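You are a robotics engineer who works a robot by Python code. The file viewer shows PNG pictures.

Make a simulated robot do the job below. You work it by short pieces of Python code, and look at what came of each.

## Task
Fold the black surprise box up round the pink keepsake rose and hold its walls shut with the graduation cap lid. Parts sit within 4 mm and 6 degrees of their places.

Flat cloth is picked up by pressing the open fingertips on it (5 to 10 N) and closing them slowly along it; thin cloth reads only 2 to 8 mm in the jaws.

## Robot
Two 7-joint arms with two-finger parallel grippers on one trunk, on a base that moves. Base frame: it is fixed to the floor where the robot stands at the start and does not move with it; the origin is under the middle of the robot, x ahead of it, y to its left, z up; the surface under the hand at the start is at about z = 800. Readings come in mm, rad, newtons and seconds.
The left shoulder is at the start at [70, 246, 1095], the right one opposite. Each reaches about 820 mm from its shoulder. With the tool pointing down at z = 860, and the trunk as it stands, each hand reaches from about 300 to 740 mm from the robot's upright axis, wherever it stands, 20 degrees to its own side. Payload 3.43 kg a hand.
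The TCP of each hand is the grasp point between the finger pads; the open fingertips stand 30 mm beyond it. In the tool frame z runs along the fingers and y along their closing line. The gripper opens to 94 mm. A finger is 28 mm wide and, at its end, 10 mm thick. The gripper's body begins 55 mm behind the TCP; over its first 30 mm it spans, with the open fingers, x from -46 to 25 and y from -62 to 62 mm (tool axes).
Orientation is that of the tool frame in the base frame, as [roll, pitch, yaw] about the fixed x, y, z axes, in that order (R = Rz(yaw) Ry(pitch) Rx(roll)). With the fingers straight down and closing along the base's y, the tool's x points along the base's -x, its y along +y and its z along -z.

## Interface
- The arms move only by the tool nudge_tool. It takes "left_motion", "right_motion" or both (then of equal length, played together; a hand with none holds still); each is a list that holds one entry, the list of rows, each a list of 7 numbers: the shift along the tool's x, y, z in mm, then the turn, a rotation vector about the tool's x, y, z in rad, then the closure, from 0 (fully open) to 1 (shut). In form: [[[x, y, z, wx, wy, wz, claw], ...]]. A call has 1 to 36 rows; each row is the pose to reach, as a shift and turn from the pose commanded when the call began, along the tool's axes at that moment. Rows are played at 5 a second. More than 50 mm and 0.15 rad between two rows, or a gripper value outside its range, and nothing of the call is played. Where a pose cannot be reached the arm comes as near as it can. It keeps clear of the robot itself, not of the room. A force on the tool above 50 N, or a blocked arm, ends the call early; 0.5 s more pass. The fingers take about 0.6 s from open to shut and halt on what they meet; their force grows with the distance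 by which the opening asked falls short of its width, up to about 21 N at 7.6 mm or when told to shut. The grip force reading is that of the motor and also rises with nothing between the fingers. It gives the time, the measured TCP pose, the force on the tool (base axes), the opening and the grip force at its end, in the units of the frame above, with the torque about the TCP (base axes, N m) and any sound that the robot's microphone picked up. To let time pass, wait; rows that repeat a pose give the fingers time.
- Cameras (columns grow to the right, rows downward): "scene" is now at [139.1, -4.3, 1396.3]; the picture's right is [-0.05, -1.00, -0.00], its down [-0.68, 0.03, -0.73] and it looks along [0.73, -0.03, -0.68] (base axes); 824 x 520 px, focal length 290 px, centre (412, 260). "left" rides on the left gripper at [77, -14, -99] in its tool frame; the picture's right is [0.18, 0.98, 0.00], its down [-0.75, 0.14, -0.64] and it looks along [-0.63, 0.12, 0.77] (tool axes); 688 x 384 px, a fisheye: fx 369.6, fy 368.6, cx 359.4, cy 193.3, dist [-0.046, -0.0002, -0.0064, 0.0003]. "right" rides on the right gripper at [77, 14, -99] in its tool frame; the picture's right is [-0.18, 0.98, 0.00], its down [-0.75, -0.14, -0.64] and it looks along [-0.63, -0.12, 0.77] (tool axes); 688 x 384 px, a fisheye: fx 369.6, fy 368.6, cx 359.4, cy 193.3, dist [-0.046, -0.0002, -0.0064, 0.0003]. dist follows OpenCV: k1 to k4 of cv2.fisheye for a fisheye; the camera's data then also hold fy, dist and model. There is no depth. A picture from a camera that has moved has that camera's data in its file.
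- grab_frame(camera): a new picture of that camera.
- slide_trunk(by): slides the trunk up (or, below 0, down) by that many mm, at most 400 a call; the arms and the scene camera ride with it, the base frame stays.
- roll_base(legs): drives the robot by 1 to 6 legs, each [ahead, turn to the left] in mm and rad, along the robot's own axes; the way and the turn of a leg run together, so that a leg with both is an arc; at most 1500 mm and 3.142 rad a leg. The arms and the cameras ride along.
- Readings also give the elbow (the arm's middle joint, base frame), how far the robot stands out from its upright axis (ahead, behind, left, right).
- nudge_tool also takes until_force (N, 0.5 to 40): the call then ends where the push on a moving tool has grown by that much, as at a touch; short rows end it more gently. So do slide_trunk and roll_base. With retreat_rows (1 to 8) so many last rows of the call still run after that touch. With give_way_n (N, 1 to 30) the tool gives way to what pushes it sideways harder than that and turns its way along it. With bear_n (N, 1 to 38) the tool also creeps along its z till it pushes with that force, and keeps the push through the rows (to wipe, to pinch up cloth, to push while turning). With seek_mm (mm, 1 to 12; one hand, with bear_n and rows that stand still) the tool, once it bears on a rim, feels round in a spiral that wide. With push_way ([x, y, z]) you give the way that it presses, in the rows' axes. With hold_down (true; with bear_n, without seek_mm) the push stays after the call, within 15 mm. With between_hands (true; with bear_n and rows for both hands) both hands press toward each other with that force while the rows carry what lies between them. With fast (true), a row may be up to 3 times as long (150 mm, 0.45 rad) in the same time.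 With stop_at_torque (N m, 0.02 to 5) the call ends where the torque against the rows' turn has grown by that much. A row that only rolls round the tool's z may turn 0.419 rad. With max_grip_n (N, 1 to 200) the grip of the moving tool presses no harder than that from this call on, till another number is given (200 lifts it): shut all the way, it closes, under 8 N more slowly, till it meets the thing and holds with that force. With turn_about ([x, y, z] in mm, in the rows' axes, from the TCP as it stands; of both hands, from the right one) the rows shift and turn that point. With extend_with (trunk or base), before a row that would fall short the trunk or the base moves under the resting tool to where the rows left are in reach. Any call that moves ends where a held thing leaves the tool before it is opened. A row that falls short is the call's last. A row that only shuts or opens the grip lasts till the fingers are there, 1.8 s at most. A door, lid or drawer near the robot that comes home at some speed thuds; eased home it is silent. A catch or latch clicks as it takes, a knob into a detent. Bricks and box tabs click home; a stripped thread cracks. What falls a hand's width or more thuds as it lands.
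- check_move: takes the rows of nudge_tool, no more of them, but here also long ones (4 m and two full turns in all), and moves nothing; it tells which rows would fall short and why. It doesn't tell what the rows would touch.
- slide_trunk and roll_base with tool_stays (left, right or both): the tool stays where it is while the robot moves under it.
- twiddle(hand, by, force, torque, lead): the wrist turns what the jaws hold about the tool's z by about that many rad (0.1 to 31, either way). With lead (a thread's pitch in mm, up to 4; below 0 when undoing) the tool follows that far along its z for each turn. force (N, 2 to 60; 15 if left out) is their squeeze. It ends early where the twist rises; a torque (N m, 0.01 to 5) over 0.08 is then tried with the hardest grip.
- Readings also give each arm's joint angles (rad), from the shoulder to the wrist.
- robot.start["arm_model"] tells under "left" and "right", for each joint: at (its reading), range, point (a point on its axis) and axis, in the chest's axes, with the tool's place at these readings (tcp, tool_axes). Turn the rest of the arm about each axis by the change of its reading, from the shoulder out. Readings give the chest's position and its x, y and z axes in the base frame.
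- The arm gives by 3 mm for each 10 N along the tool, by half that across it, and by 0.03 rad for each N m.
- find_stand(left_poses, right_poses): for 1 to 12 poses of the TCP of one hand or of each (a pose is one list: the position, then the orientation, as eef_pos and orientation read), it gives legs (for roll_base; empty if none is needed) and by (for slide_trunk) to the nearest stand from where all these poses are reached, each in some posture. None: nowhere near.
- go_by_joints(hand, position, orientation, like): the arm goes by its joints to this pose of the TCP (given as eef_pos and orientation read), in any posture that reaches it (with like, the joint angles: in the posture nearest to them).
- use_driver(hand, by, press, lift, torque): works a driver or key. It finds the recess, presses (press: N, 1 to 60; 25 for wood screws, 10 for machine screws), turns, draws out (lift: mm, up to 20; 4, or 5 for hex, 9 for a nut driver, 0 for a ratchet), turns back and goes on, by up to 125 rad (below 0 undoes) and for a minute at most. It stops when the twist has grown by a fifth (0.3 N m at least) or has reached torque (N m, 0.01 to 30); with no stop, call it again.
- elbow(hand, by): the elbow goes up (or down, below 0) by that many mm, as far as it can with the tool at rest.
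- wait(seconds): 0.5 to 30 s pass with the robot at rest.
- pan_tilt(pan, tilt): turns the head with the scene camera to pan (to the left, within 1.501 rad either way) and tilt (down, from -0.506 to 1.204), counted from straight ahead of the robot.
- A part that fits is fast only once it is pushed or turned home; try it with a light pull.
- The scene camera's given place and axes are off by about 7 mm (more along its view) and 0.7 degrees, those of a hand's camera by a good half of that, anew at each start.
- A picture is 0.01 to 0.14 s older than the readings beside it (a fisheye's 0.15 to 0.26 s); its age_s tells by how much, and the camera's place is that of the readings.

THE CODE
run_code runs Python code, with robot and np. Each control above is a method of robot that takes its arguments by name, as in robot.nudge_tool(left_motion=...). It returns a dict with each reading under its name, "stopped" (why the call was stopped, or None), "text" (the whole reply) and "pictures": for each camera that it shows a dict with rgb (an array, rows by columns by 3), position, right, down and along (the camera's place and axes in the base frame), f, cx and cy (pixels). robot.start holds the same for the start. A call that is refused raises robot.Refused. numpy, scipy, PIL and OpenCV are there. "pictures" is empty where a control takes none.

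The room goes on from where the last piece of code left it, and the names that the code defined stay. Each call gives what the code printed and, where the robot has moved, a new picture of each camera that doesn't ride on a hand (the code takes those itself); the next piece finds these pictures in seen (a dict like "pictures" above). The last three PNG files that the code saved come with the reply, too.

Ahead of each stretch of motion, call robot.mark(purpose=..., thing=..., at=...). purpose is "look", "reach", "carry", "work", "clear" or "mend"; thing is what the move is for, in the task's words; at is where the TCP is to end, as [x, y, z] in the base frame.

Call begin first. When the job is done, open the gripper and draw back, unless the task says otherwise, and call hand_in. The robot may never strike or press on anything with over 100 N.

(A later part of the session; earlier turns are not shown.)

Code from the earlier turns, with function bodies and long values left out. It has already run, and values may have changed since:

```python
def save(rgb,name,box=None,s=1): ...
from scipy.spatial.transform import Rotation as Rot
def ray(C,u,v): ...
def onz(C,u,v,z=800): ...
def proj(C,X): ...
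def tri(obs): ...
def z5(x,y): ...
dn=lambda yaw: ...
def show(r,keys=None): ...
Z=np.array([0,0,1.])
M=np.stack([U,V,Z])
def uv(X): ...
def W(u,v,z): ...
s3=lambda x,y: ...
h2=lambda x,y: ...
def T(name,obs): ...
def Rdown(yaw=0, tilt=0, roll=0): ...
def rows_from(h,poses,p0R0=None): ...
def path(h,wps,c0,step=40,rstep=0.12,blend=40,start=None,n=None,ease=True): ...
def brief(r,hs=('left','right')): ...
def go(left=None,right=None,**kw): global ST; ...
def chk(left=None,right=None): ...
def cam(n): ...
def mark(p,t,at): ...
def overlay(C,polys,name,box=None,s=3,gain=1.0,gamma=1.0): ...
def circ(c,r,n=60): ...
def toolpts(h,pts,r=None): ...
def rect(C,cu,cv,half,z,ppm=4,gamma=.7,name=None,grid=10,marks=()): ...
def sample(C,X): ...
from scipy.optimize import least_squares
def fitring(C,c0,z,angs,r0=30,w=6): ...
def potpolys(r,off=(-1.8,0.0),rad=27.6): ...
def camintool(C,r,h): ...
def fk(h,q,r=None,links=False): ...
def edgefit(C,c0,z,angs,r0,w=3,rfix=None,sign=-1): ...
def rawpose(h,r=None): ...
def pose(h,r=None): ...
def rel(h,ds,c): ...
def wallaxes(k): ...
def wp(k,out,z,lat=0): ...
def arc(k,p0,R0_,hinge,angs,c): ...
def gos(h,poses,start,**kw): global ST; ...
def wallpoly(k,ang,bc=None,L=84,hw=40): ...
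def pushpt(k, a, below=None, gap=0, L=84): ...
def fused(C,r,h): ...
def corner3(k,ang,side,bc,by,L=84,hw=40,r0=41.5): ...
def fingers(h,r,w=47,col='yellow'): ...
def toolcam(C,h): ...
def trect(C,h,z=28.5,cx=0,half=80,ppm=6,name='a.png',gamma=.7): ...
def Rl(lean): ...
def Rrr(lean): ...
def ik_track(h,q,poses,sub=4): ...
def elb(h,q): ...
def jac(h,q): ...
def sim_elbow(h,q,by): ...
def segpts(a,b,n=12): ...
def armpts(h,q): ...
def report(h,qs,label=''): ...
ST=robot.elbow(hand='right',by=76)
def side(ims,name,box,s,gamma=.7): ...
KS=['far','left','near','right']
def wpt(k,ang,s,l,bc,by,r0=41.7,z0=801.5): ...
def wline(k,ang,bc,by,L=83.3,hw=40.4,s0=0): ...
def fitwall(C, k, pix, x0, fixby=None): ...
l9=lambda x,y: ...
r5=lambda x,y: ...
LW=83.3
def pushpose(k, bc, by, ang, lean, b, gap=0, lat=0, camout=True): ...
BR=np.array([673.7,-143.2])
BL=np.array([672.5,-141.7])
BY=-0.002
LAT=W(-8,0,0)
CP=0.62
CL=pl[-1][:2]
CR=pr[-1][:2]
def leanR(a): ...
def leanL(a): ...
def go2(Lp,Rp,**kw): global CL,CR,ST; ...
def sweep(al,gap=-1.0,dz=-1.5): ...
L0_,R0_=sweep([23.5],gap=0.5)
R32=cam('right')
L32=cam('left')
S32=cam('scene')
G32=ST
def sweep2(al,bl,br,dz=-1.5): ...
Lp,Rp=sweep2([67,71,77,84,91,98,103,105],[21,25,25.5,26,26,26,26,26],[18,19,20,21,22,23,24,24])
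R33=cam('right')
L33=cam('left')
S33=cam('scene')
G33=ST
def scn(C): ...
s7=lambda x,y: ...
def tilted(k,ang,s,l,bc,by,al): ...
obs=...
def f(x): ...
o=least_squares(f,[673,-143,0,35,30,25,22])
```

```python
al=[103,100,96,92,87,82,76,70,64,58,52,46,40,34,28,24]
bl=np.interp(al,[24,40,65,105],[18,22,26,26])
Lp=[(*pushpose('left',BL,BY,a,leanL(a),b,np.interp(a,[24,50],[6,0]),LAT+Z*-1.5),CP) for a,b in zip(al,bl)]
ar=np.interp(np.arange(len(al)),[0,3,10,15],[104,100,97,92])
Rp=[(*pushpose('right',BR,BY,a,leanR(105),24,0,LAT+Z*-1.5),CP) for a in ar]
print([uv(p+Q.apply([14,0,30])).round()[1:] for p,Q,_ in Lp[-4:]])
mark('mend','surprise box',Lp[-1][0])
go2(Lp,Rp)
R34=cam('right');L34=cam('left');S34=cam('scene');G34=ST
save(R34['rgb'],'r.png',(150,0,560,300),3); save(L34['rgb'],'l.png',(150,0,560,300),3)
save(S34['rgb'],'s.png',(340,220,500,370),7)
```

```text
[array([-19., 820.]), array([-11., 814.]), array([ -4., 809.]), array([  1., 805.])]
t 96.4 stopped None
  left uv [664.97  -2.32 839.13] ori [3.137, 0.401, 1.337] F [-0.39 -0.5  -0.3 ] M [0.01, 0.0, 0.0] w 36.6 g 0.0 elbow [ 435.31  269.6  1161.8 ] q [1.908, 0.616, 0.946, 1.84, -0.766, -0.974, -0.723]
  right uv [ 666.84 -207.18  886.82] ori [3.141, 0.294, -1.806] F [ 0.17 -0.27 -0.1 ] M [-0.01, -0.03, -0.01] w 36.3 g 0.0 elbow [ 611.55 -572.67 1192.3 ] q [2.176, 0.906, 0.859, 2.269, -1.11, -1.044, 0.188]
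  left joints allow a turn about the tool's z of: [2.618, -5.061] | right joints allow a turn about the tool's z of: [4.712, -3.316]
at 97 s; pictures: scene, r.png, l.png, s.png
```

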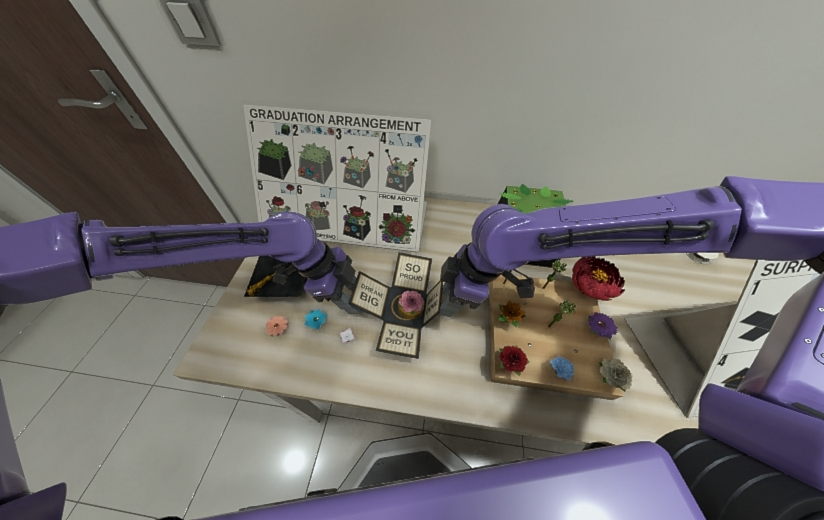

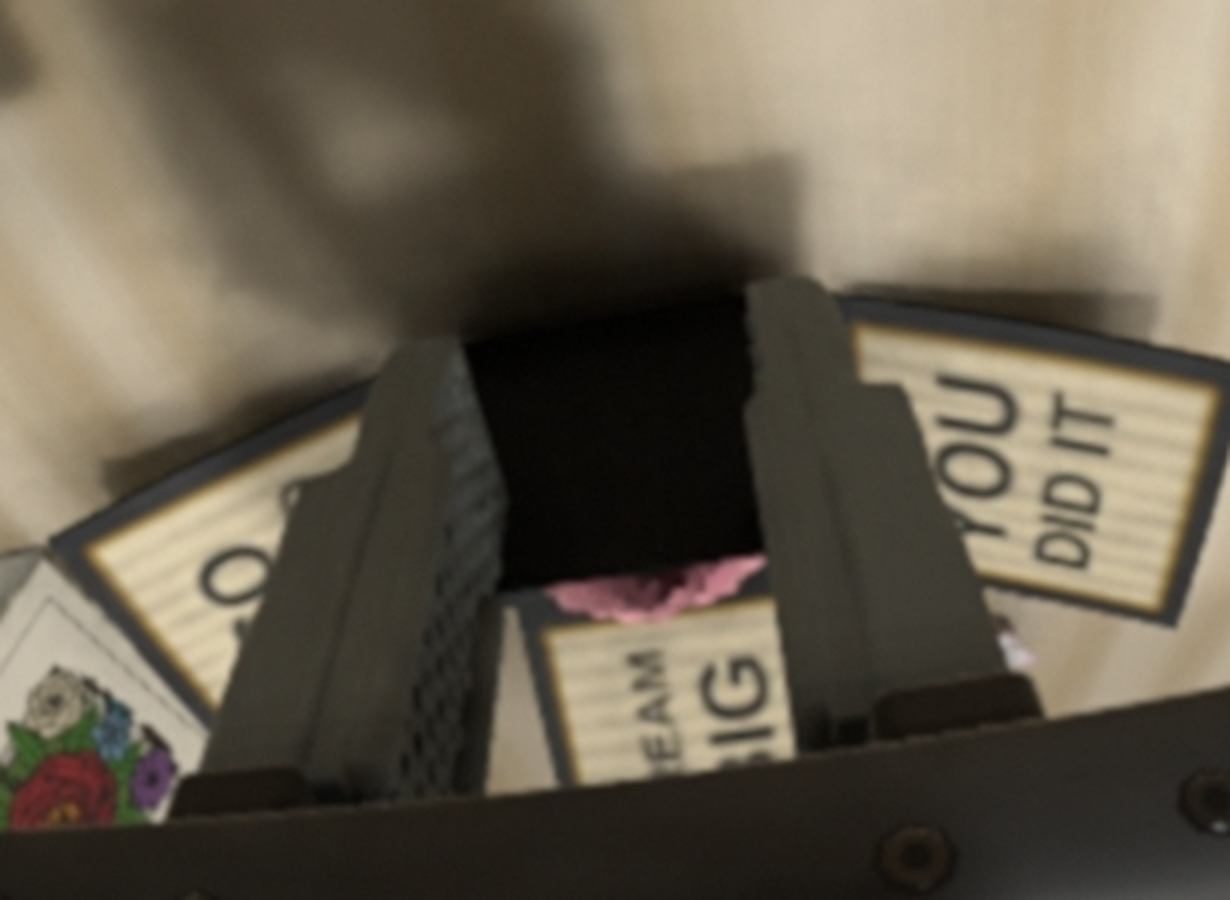

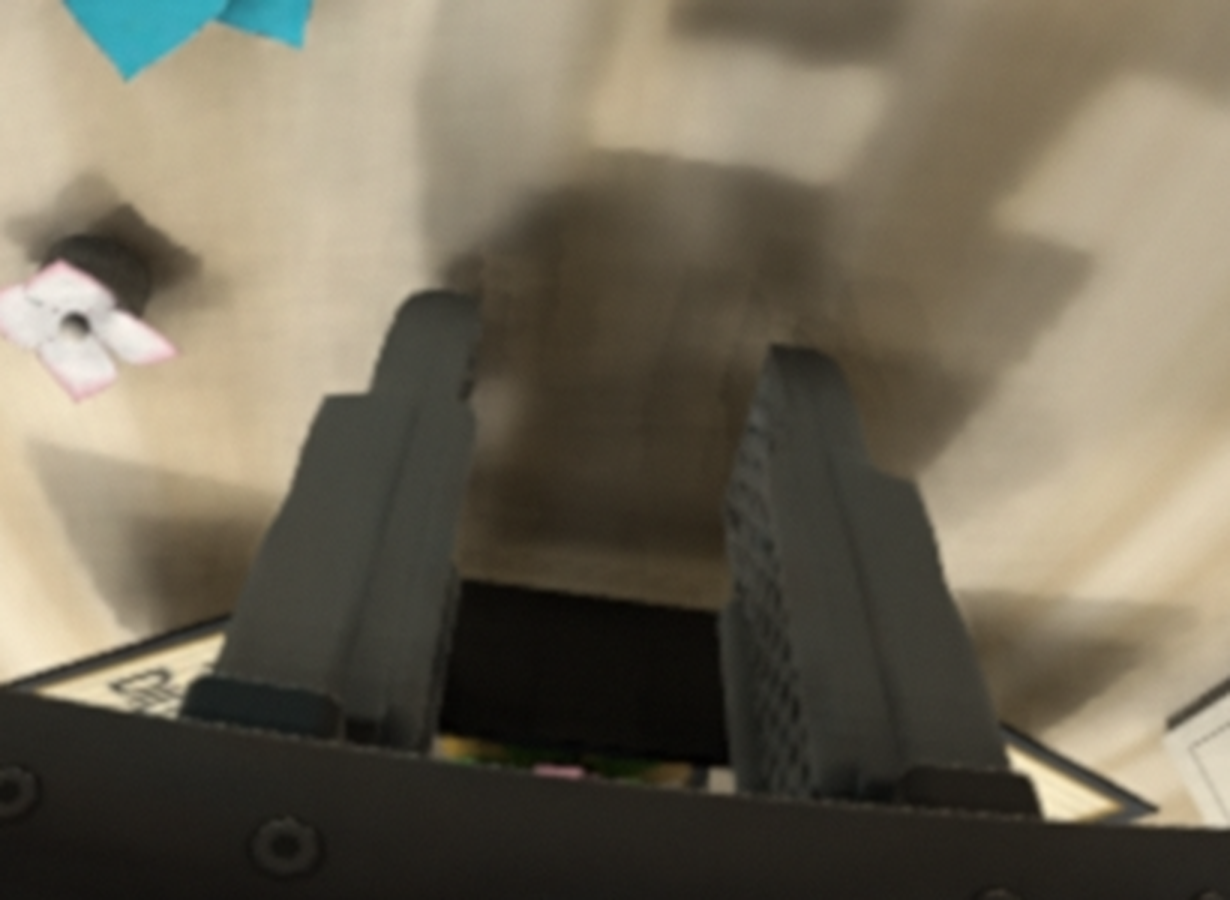

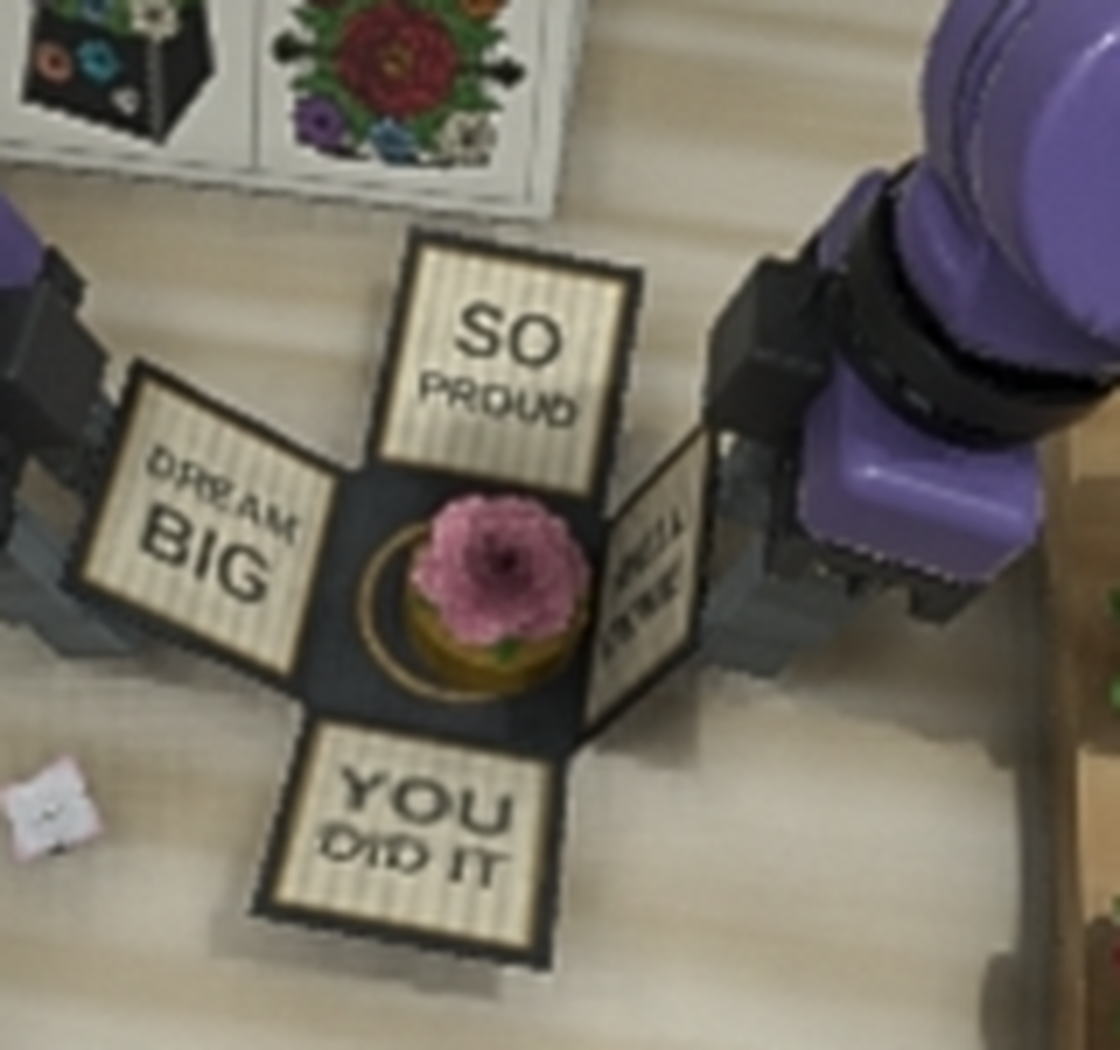

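```python
def fitblank(C,obs,x0):
    ix={'far':3,'left':4,'near':5,'right':6}
    def f(x): return np.r_[np.concatenate([proj(C,wpt(k,x[ix[k]],s,l,x[:2],x[2]))[0]-np.array(p) for k,s,l,p in obs]),1e-3*(x[3:]-np.array(x0[3:]))]
    o=least_squares(f,x0); print('bc',o.x[:2],'yaw',round(o.x[2],3),'far,left,near,right',o.x[3:],'res',np.abs(o.fun).max().round(2)); return o.x
obs=[('left',83.3,-40.4,s7(135,357)),('left',83.3,40.4,s7(63,592)),('left',0,41,s7(300,703)),('left',0,-41,s7(352,473)),
     ('near',83.3,-40.4,s7(250,913)),('near',83.3,40.4,s7(552,970)),('near',0,41,s7(570,757)),('far',83.3,40.4,s7(410,225)),('far',83.3,-40.4,s7(643,268)),('far',0,-41,s7(608,512)),
     ('right',83.3,40.4,s7(718,415)),('right',83.3,-40.4,s7(700,645))]
x=fitblank(scn(S34),obs,[676,-120,0,22,30,25,70])
print('right top',uv(wpt('right',x[6],83.3,0,x[:2],x[2])[0]),'left top',uv(wpt('left',x[4],83.3,0,x[:2],x[2])[0]))
for h in('left','right'):
    p,Q=pose(h); print(h,'tip corner',uv(p+Q.apply([-14,0,30])),uv(p+Q.apply([-14,0,0])))
overlay(fused(R34,G34,'right'),[(wline(k,x[3+i],x[:2],x[2]),'red') for i,k in enumerate(KS)],'a.png',(100,0,600,300),3,gamma=.6)
overlay(scn(S34),[(wline(k,x[3+i],x[:2],x[2]),'red') for i,k in enumerate(KS)],'b.png',(340,220,500,370),7)
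```

```text
bc [ 676.4  -118.17] yaw -0.021 far,left,near,right [30.87 35.31 20.87 67.3 ] res 2.98
right top [ 674.83 -192.01  878.35] left top [678.73  -8.52 849.65]
left tip corner [665.06 -26.93 816.99] [664.95 -15.21 844.6 ]
right tip corner [ 666.88 -185.12  862.14] [ 666.86 -193.78  890.86]
at 97 s; pictures: a.png, b.png
```

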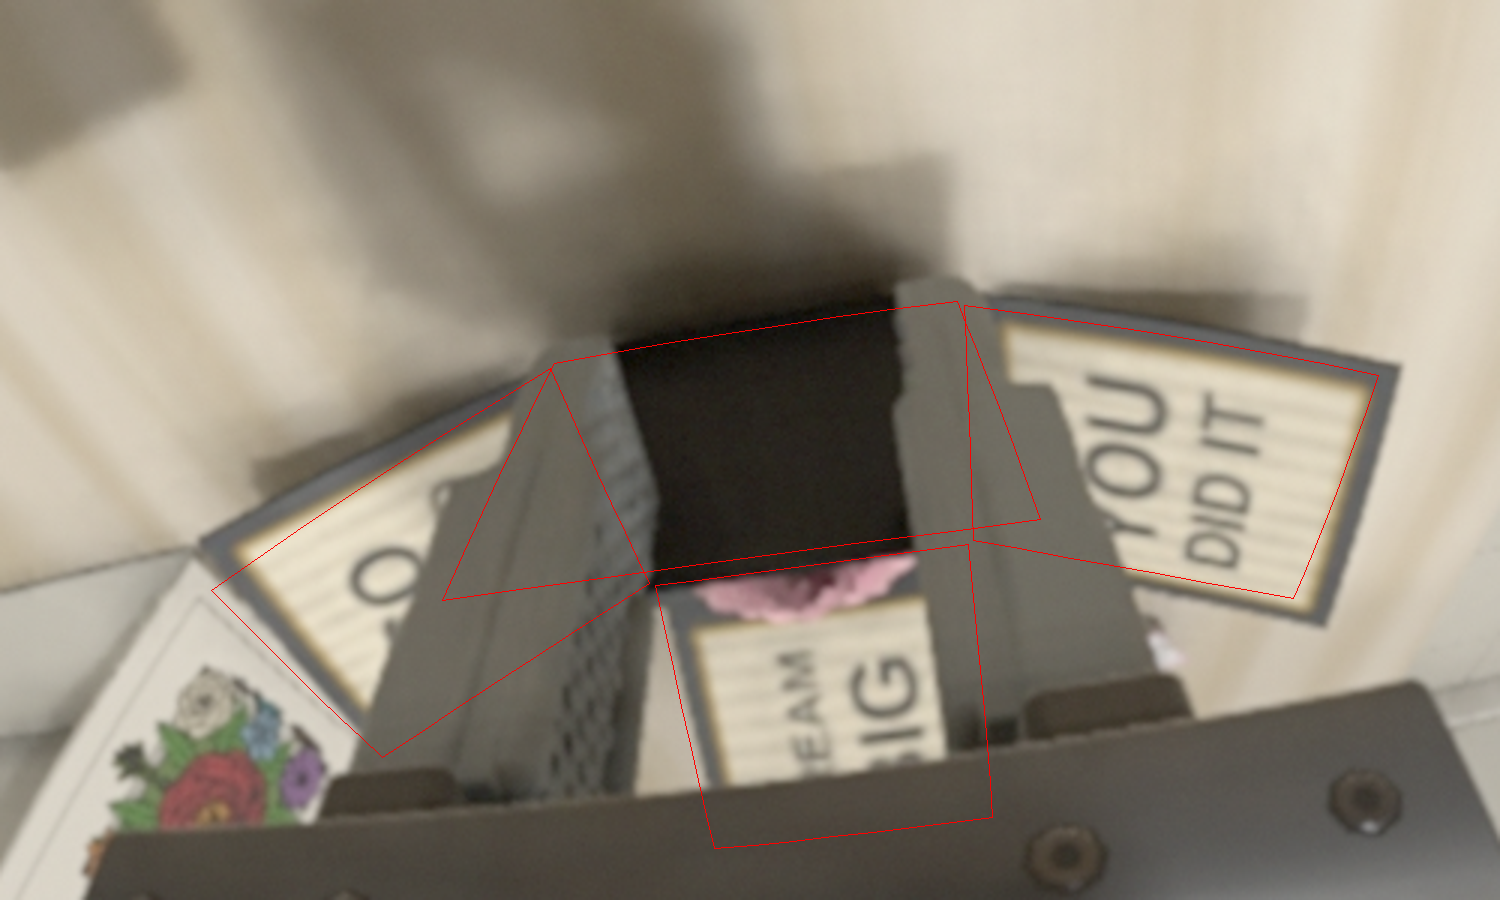

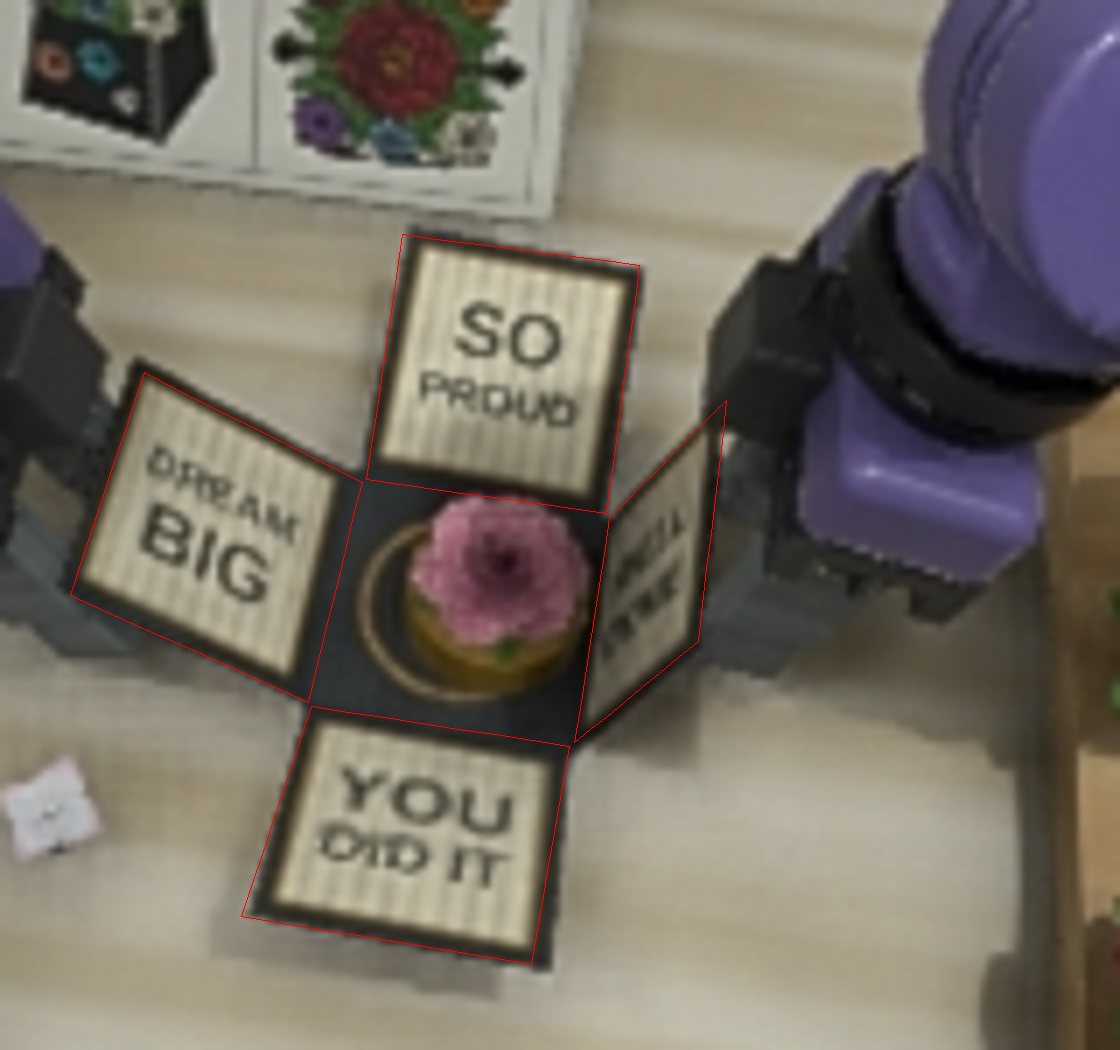

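```python
def fittilt(C,obs,x0):
    ix={'far':3,'left':4,'near':5,'right':6}
    def f(x): return np.r_[np.concatenate([proj(C,tilted(k,x[ix[k]],s,l,x[:2],x[2],x[7]))[0]-np.array(p) for k,s,l,p in obs]),1e-3*(x[3:]-np.array(x0[3:]))]
    o=least_squares(f,x0); print('bc',o.x[:2],'yaw',round(o.x[2],3),'far,left,near,right,tilt',o.x[3:],'res',np.abs(o.fun).max().round(2)); return o.x
x=fittilt(scn(S34),obs,[676,-120,0,22,30,25,70,5])
print('right top',uv(tilted('right',x[6],83.3,0,x[:2],x[2],x[7])[0]),'left top',uv(tilted('left',x[4],83.3,0,x[:2],x[2],x[7])[0]))
def tline(k,ang,x):
    s=np.r_[np.linspace(0,LW,8),np.full(8,LW),np.linspace(LW,0,8),np.zeros(8)]; hw=40.4; l=np.r_[np.full(8,hw),np.linspace(hw,-hw,8),np.full(8,-hw),np.linspace(-hw,hw,8)]
    return tilted(k,ang,s,l,x[:2],x[2],x[7])
overlay(fused(R34,G34,'right'),[(tline(k,x[3+i],x),'red') for i,k in enumerate(KS)],'a.png',(100,0,600,300),3,gamma=.6)
overlay(fused(L34,G34,'left'),[(tline(k,x[3+i],x),'red') for i,k in enumerate(KS)],'b.png',(100,0,600,300),3,gamma=.6)
```

```text
bc [ 673.13 -116.68] yaw -0.003 far,left,near,right,tilt [32.19 30.41 22.82 74.06  7.46] res 1.3
right top [ 672.91 -191.47  877.95] left top [673.44  -9.93 863.46]
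at 97 s; pictures: a.png, b.png
```

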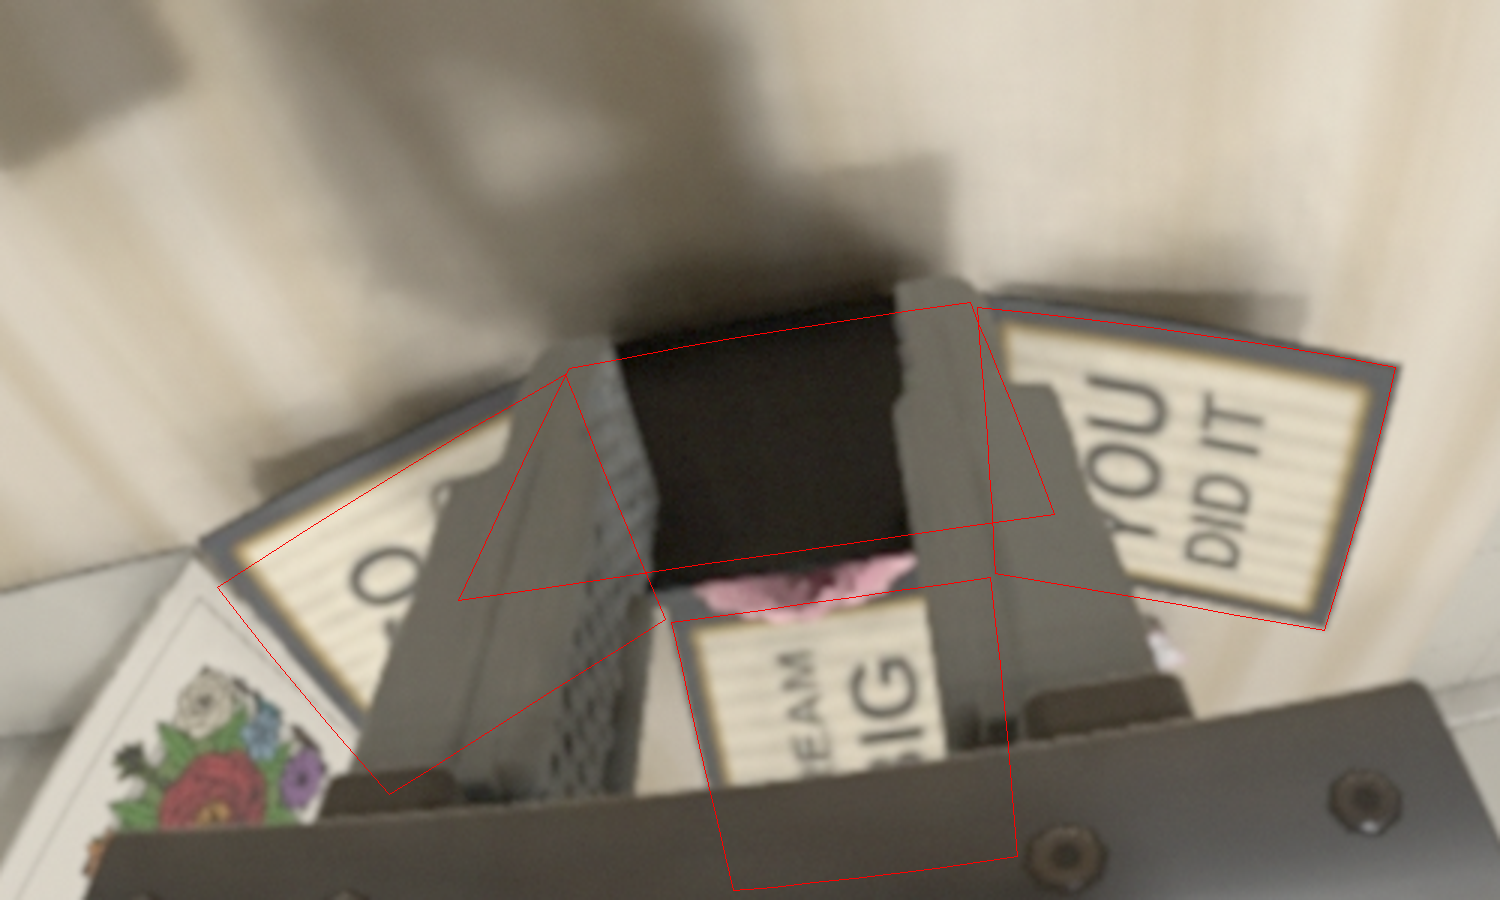

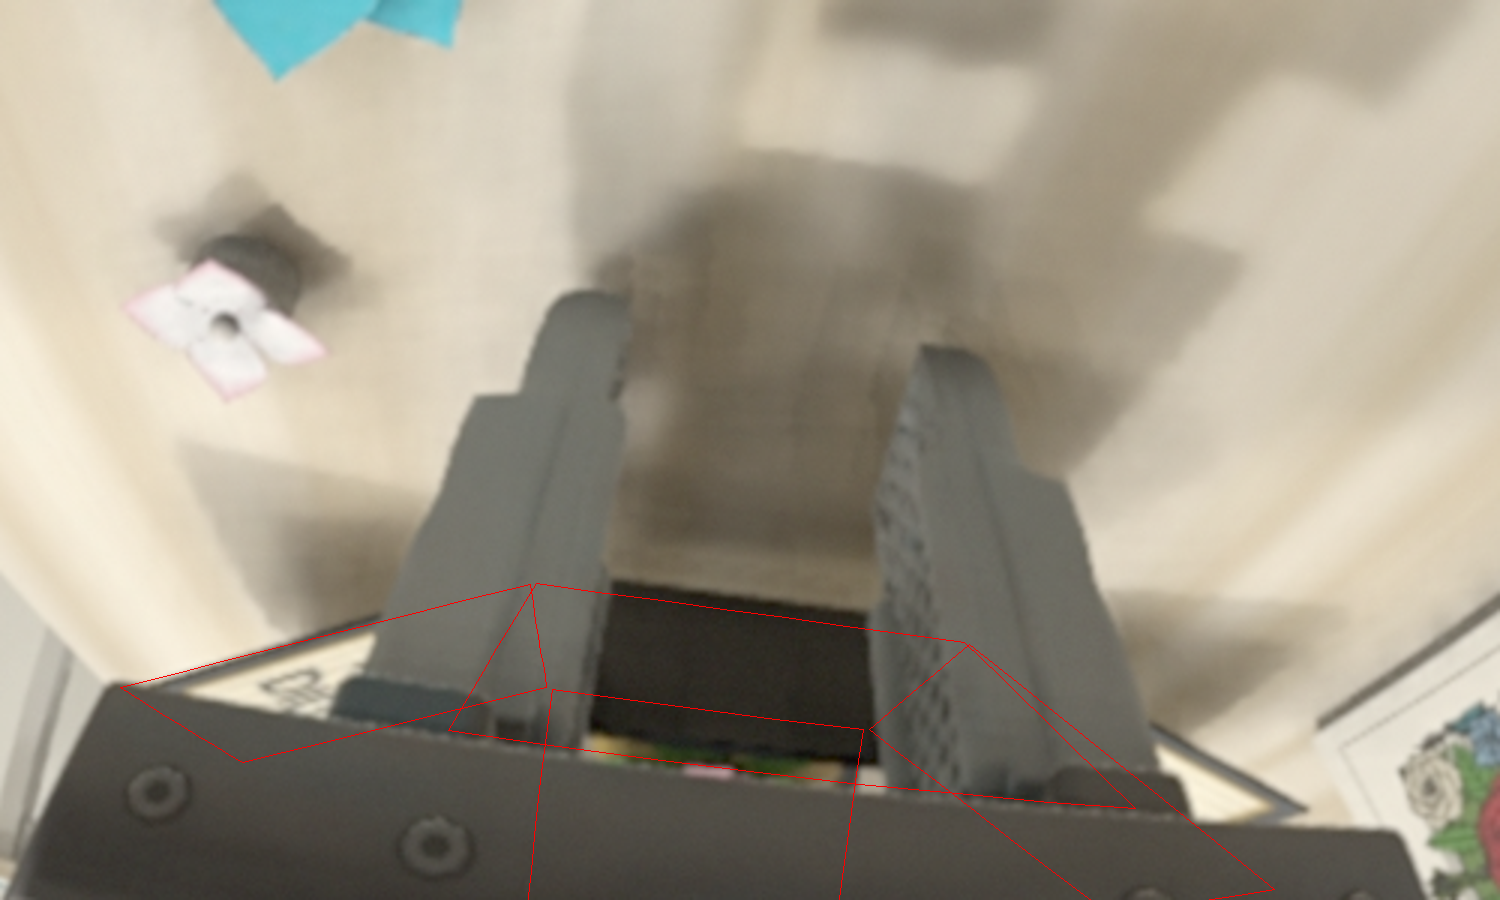

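```python
def Rh(beta,yaw=0):
    b=np.radians(beta); n=W(np.cos(yaw),np.sin(yaw),0)
    zt=n*np.cos(b)-Z*np.sin(b); xt=n*np.sin(b)+Z*np.cos(b)
    return Rot.from_matrix(np.stack([xt,np.cross(zt,xt),zt],1))
bc=np.array([675.,-158.])
def Hpose(beta,back=0,ztop=871):
    Q=Rh(beta); edge=W(bc[0]-42.5-back,bc[1],ztop); return edge-Q.apply([24,0,-56]),Q
for beta in (8,14):
    st=(W(675,-158,836),Rdown(np.pi/2))
    q=ik_track('right',ST['right_joint angles'],path('right',[(W(675,-158,900),Rdown(np.pi/2),0),(*st,0)],0))[-1]
    pp=path('right',[(W(665,-158,930),Rdown(np.pi/2+.2),0),(W(590,-158,925),Rh(50),0),(*Hpose(beta,105,885),0)],0,start=st,rstep=.13)
    qs=ik_track('right',q,pp); q=report('right',qs,'to pinch %d'%len(pp))
    p_,Q_,l=fk('right',q,links=True); print(uv(p_),[uv(a).round() for a in l[3:6]])
    pp2=path('right',[(*Hpose(beta,0),0)],0,start=pp[-1][:2]); q=report('right',ik_track('right',q,pp2),'hold')
    p_,Q_,l=fk('right',q,links=True); print(uv(p_),[uv(a).round() for a in l[3:6]],'tip low',uv(p_+Q_.apply([-14,0,30])),'box low',uv(p_+Q_.apply([-46,0,-55])))
    chk(right=[(W(665,-200,930),Rdown(np.pi/2+.2),0),(W(590,-158,925),Rh(50),0),(*Hpose(beta,105,885),0),(*Hpose(beta,0),0)])
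```

```text
to pinch 22 {'scard': 214, 'pick': 149, 'gcard': 209, 'planter': 230, 'orange': 146} margin 0.0 j 2 end elbow [ 587. -217. 1172.] q [ 1.96 -0.4   0.76  2.22 -0.89 -2.69  1.12] maxstep 0.28
[ 603.17 -171.62  861.2 ] [array([ 587., -217., 1172.]), array([ 542., -179., 1078.]), array([ 416., -152.,  891.])]
hold {'scard': 268, 'pick': 119, 'gcard': 239, 'planter': 242, 'orange': 114} margin 0.0 j 2 end elbow [ 664. -326. 1103.] q [ 1.68  0.05  0.73  2.11 -1.45 -2.86  0.76] maxstep 0.2
[ 684.6  -158.07  839.37] [array([ 664., -326., 1103.]), array([ 626., -261., 1022.]), array([ 496., -158.,  866.])] tip low [ 712.36 -158.08  821.32] box low [ 623.72 -158.04  801.49]
right hand would fall short: row 3, 4 (row 3: the arm would meet the robot's body; short by 45.0 mm and 0.506 rad; another posture of the arm reaches the last pose; with extend_with the robot looks for a place from which the rows are in reach)
to pinch 21 {'scard': 214, 'pick': 149, 'gcard': 209, 'planter': 230, 'orange': 154} margin 0.0 j 2 end elbow [ 586. -217. 1172.] q [ 1.95 -0.4   0.8   2.25 -1.02 -2.57  0.96] maxstep 0.28
[ 585.36 -162.35  851.28] [array([ 586., -217., 1172.]), array([ 536., -179., 1080.]), array([ 401., -155.,  898.])]
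hold {'scard': 277, 'pick': 137, 'gcard': 242, 'planter': 257, 'orange': 127} margin 0.01 j 2 end elbow [ 660. -318. 1126.] q [ 1.76  0.02  0.73  2.15 -1.6  -2.54  0.54] maxstep 0.18
[ 681.03 -158.    834.17] [array([ 660., -318., 1126.]), array([ 623., -255., 1043.]), array([ 497., -158.,  880.])] tip low [ 706.75 -158.    813.32] box low [ 616.54 -158.    802.84]
right hand would fall short: row 3, 4 (row 3: the arm would meet the robot's body; short by 46.0 mm and 0.401 rad; another posture of the arm reaches the last pose; with extend_with the robot looks for a place from which the rows are in reach)
at 97 s; pictures: scene
```

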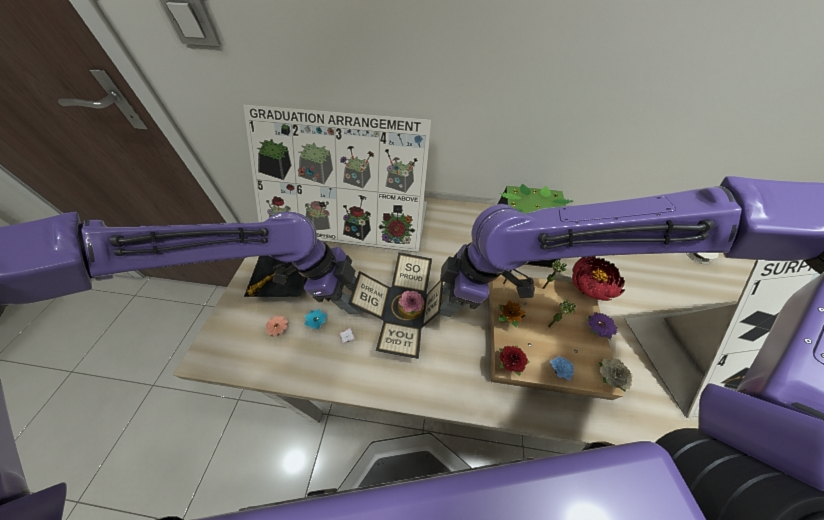

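```python
pl0,Ql0=CL; pr0,Qr0=CR
Ql=Rl(22)
Lp=[(pl0+W(1,4,0),Ql0,CP),(pl0+W(3,10,1),Ql0,CP),(pl0+W(6,16,3),Ql,0.45),(pl0+W(8,20,6),Ql,0.2),(pl0+W(8,21,9),Ql,0.0),(pl0+W(8,21,10),Ql,0.0),(pl0+W(8,21,10),Ql,0.0)]
Rp=path('right',[(pr0+W(0,-12,3),Qr0,CP),(pr0+W(8,-14,45),Rrr(8),0.3),(W(700,-200,945),Rrr(0),0.0)],CP,start=CR,n=7,blend=15)
mark('mend','surprise box',Lp[-1][0])
go2(Lp,Rp)
R35=cam('right');L35=cam('left');S35=cam('scene');G35=ST
save(R35['rgb'],'r.png',s=2); save(L35['rgb'],'l.png',(150,0,560,300),3)
save(S35['rgb'],'s.png',(340,220,500,370),7)
```

```text
t 98.5 stopped None
  left uv [674.6   18.12 849.35] ori [3.137, 0.383, 1.334] F [0.51 0.43 0.  ] M [0.0, 0.0, 0.01] w 94.2 g 0.1 elbow [ 430.31  272.93 1165.  ] q [1.929, 0.637, 0.946, 1.803, -0.723, -1.038, -0.752]
  right uv [ 702.83 -202.6   947.4 ] ori [3.139, 0.005, -1.808] F [-0.12  0.07 -0.3 ] M [0.03, 0.03, -0.02] w 93.8 g 0.1 elbow [ 620.02 -511.36 1242.6 ] q [2.292, 0.663, 0.92, 2.028, -0.705, -1.435, 0.23]
  left joints allow a turn about the tool's z of: [2.618, -4.887] | right joints allow a turn about the tool's z of: [4.014, -4.189]
at 98 s; pictures: scene, r.png, l.png, s.png
```

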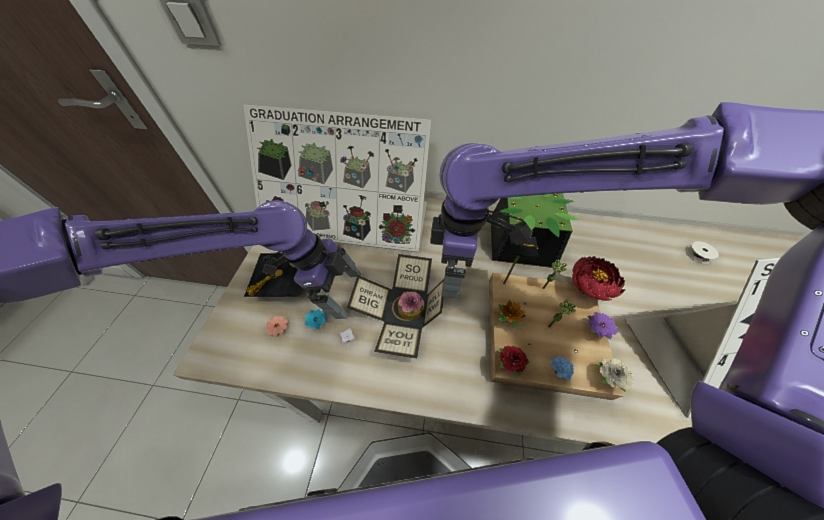

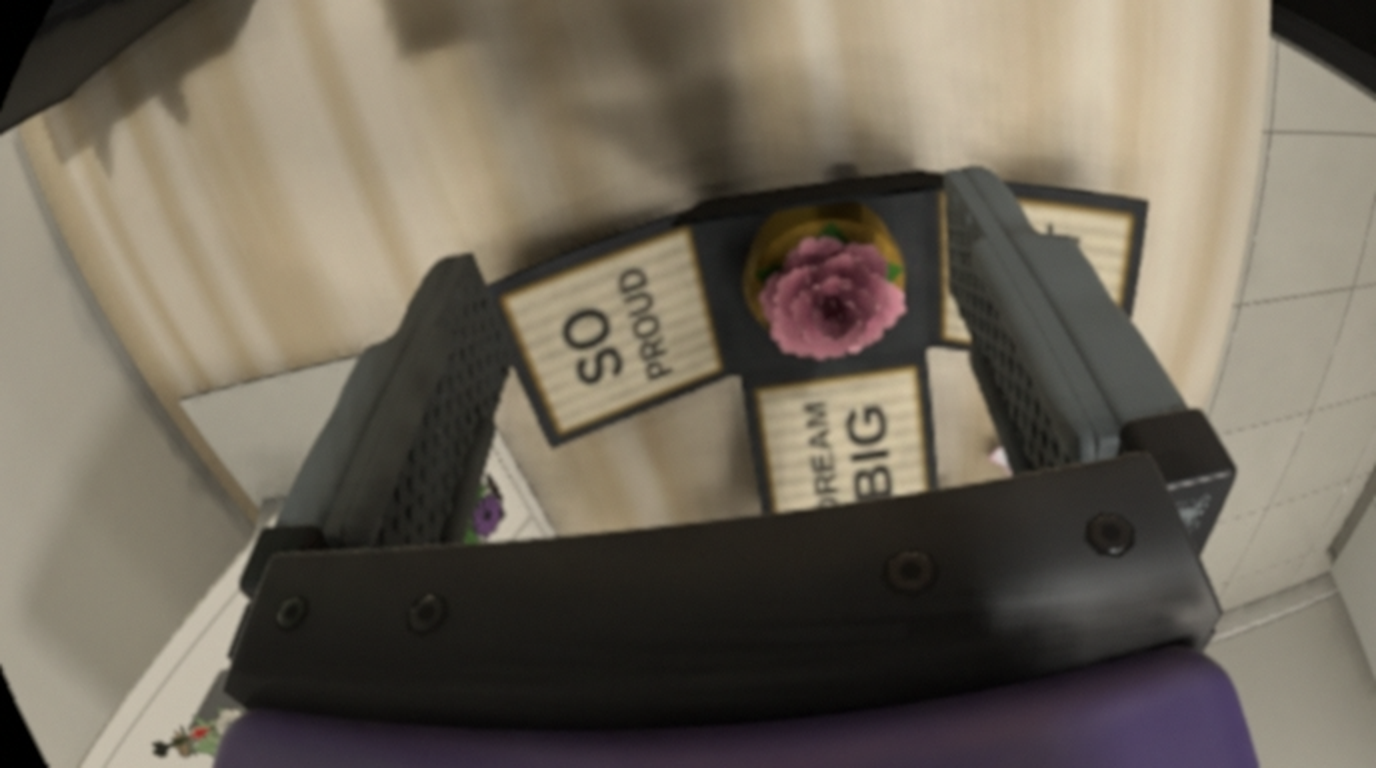

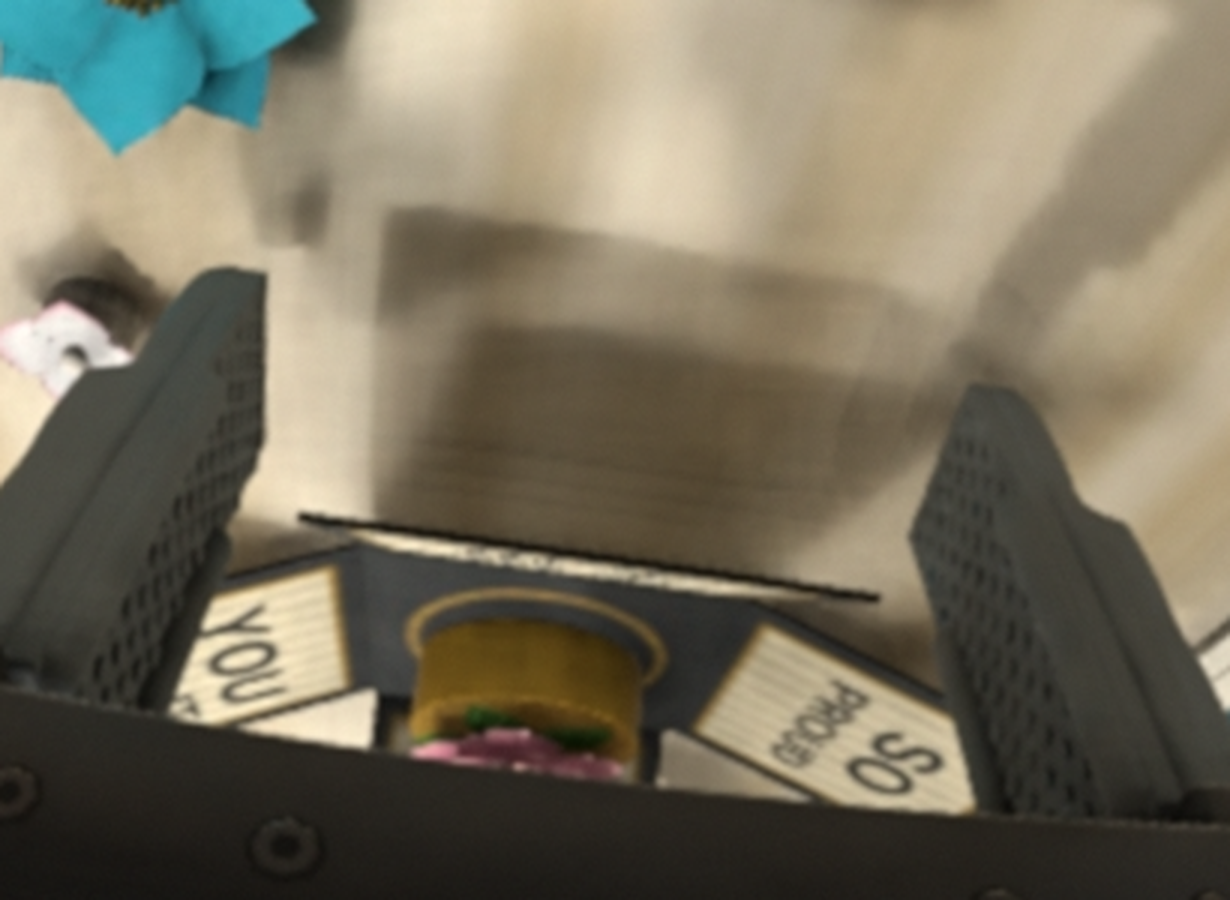

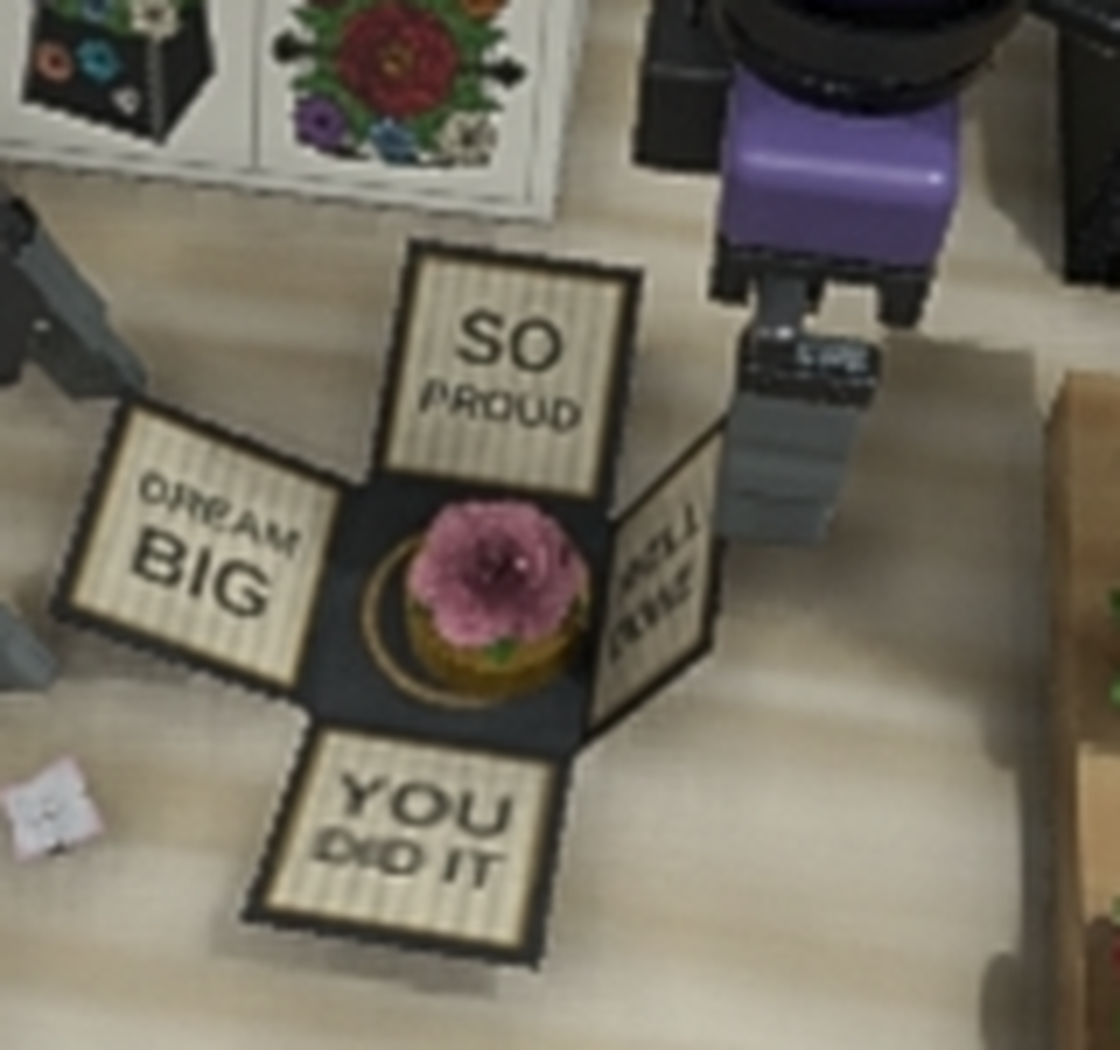

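```python
def fitmulti(sets,x0):
    ix={'far':3,'left':4,'near':5,'right':6}; n=len(sets)
    def f(x):
        out=[1e-3*(x[3:7]-np.array(x0[3:]))]
        for i,(C,obs,sg) in enumerate(sets):
            D=dict(C); D['position']=np.array(C['position'])+M.T@x[7+3*i:10+3*i]; out.append(x[7+3*i:10+3*i]/sg*0.6)
            out+= [proj(D,wpt(k,x[ix[k]],s,l,x[:2],x[2]))[0]-np.array(p) for k,s,l,p in obs]
        return np.concatenate(out)
    o=least_squares(f,list(x0)+[0]*(3*n)); print('bc',o.x[:2],'yaw',round(o.x[2],4),'far,left,near,right',o.x[3:7],'camshift',o.x[7:],'res',np.abs(o.fun).max().round(2)); return o.x
l3=lambda x,y:(150+x/3-.5,y/3-.5)
oS=[('left',83.3,-40.4,s7(123,392)),('left',83.3,40.4,s7(53,615)),('left',0,41,s7(307,707)),('left',0,-41,s7(360,485)),
     ('near',83.3,-40.4,s7(242,918)),('near',83.3,40.4,s7(539,967)),('near',0,41,s7(573,752)),('far',83.3,40.4,s7(409,238)),('far',83.3,-40.4,s7(643,269)),('far',0,-41,s7(611,515)),('right',83.3,-40.4,s7(711,647))]
oL=[('left',83.3,40.4,l3(298,517)),('left',83.3,-40.4,l3(880,598)),('left',0,41,l3(362,546)),('left',0,-41,l3(757,601)),('right',0,-41,l3(378,688)),('right',0,41,l3(661,730))]
oR=[('far',83.3,40.4,h2(552,448)),('near',83.3,40.4,h2(1148,200)),('left',0,-41,h2(741,375)),('left',0,41,h2(927,347))]
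x=fitmulti([(scn(S35),oS,3),(fused(L35,G35,'left'),oL,1),(fused(R35,G35,'right'),oR,1)],[673,-117,0,22,29,24,67])
overlay(fused(R35,G35,'right'),[(wline(k,x[3+i],x[:2],x[2]),'red') for i,k in enumerate(KS)]+[(circ(W(x[0]+1,x[1]-11,802),27.6),'cyan')],'a.png',(220,50,600,280),4,gamma=.6)
```

```text
bc [ 674.02 -119.85] yaw -0.0093 far,left,near,right [22.2  26.76 24.16 65.89] camshift [ 1.92 -0.56 -5.57  0.07 -1.34 -0.58 -0.28  1.4  -0.94] res 3.23
at 98 s; pictures: a.png
```

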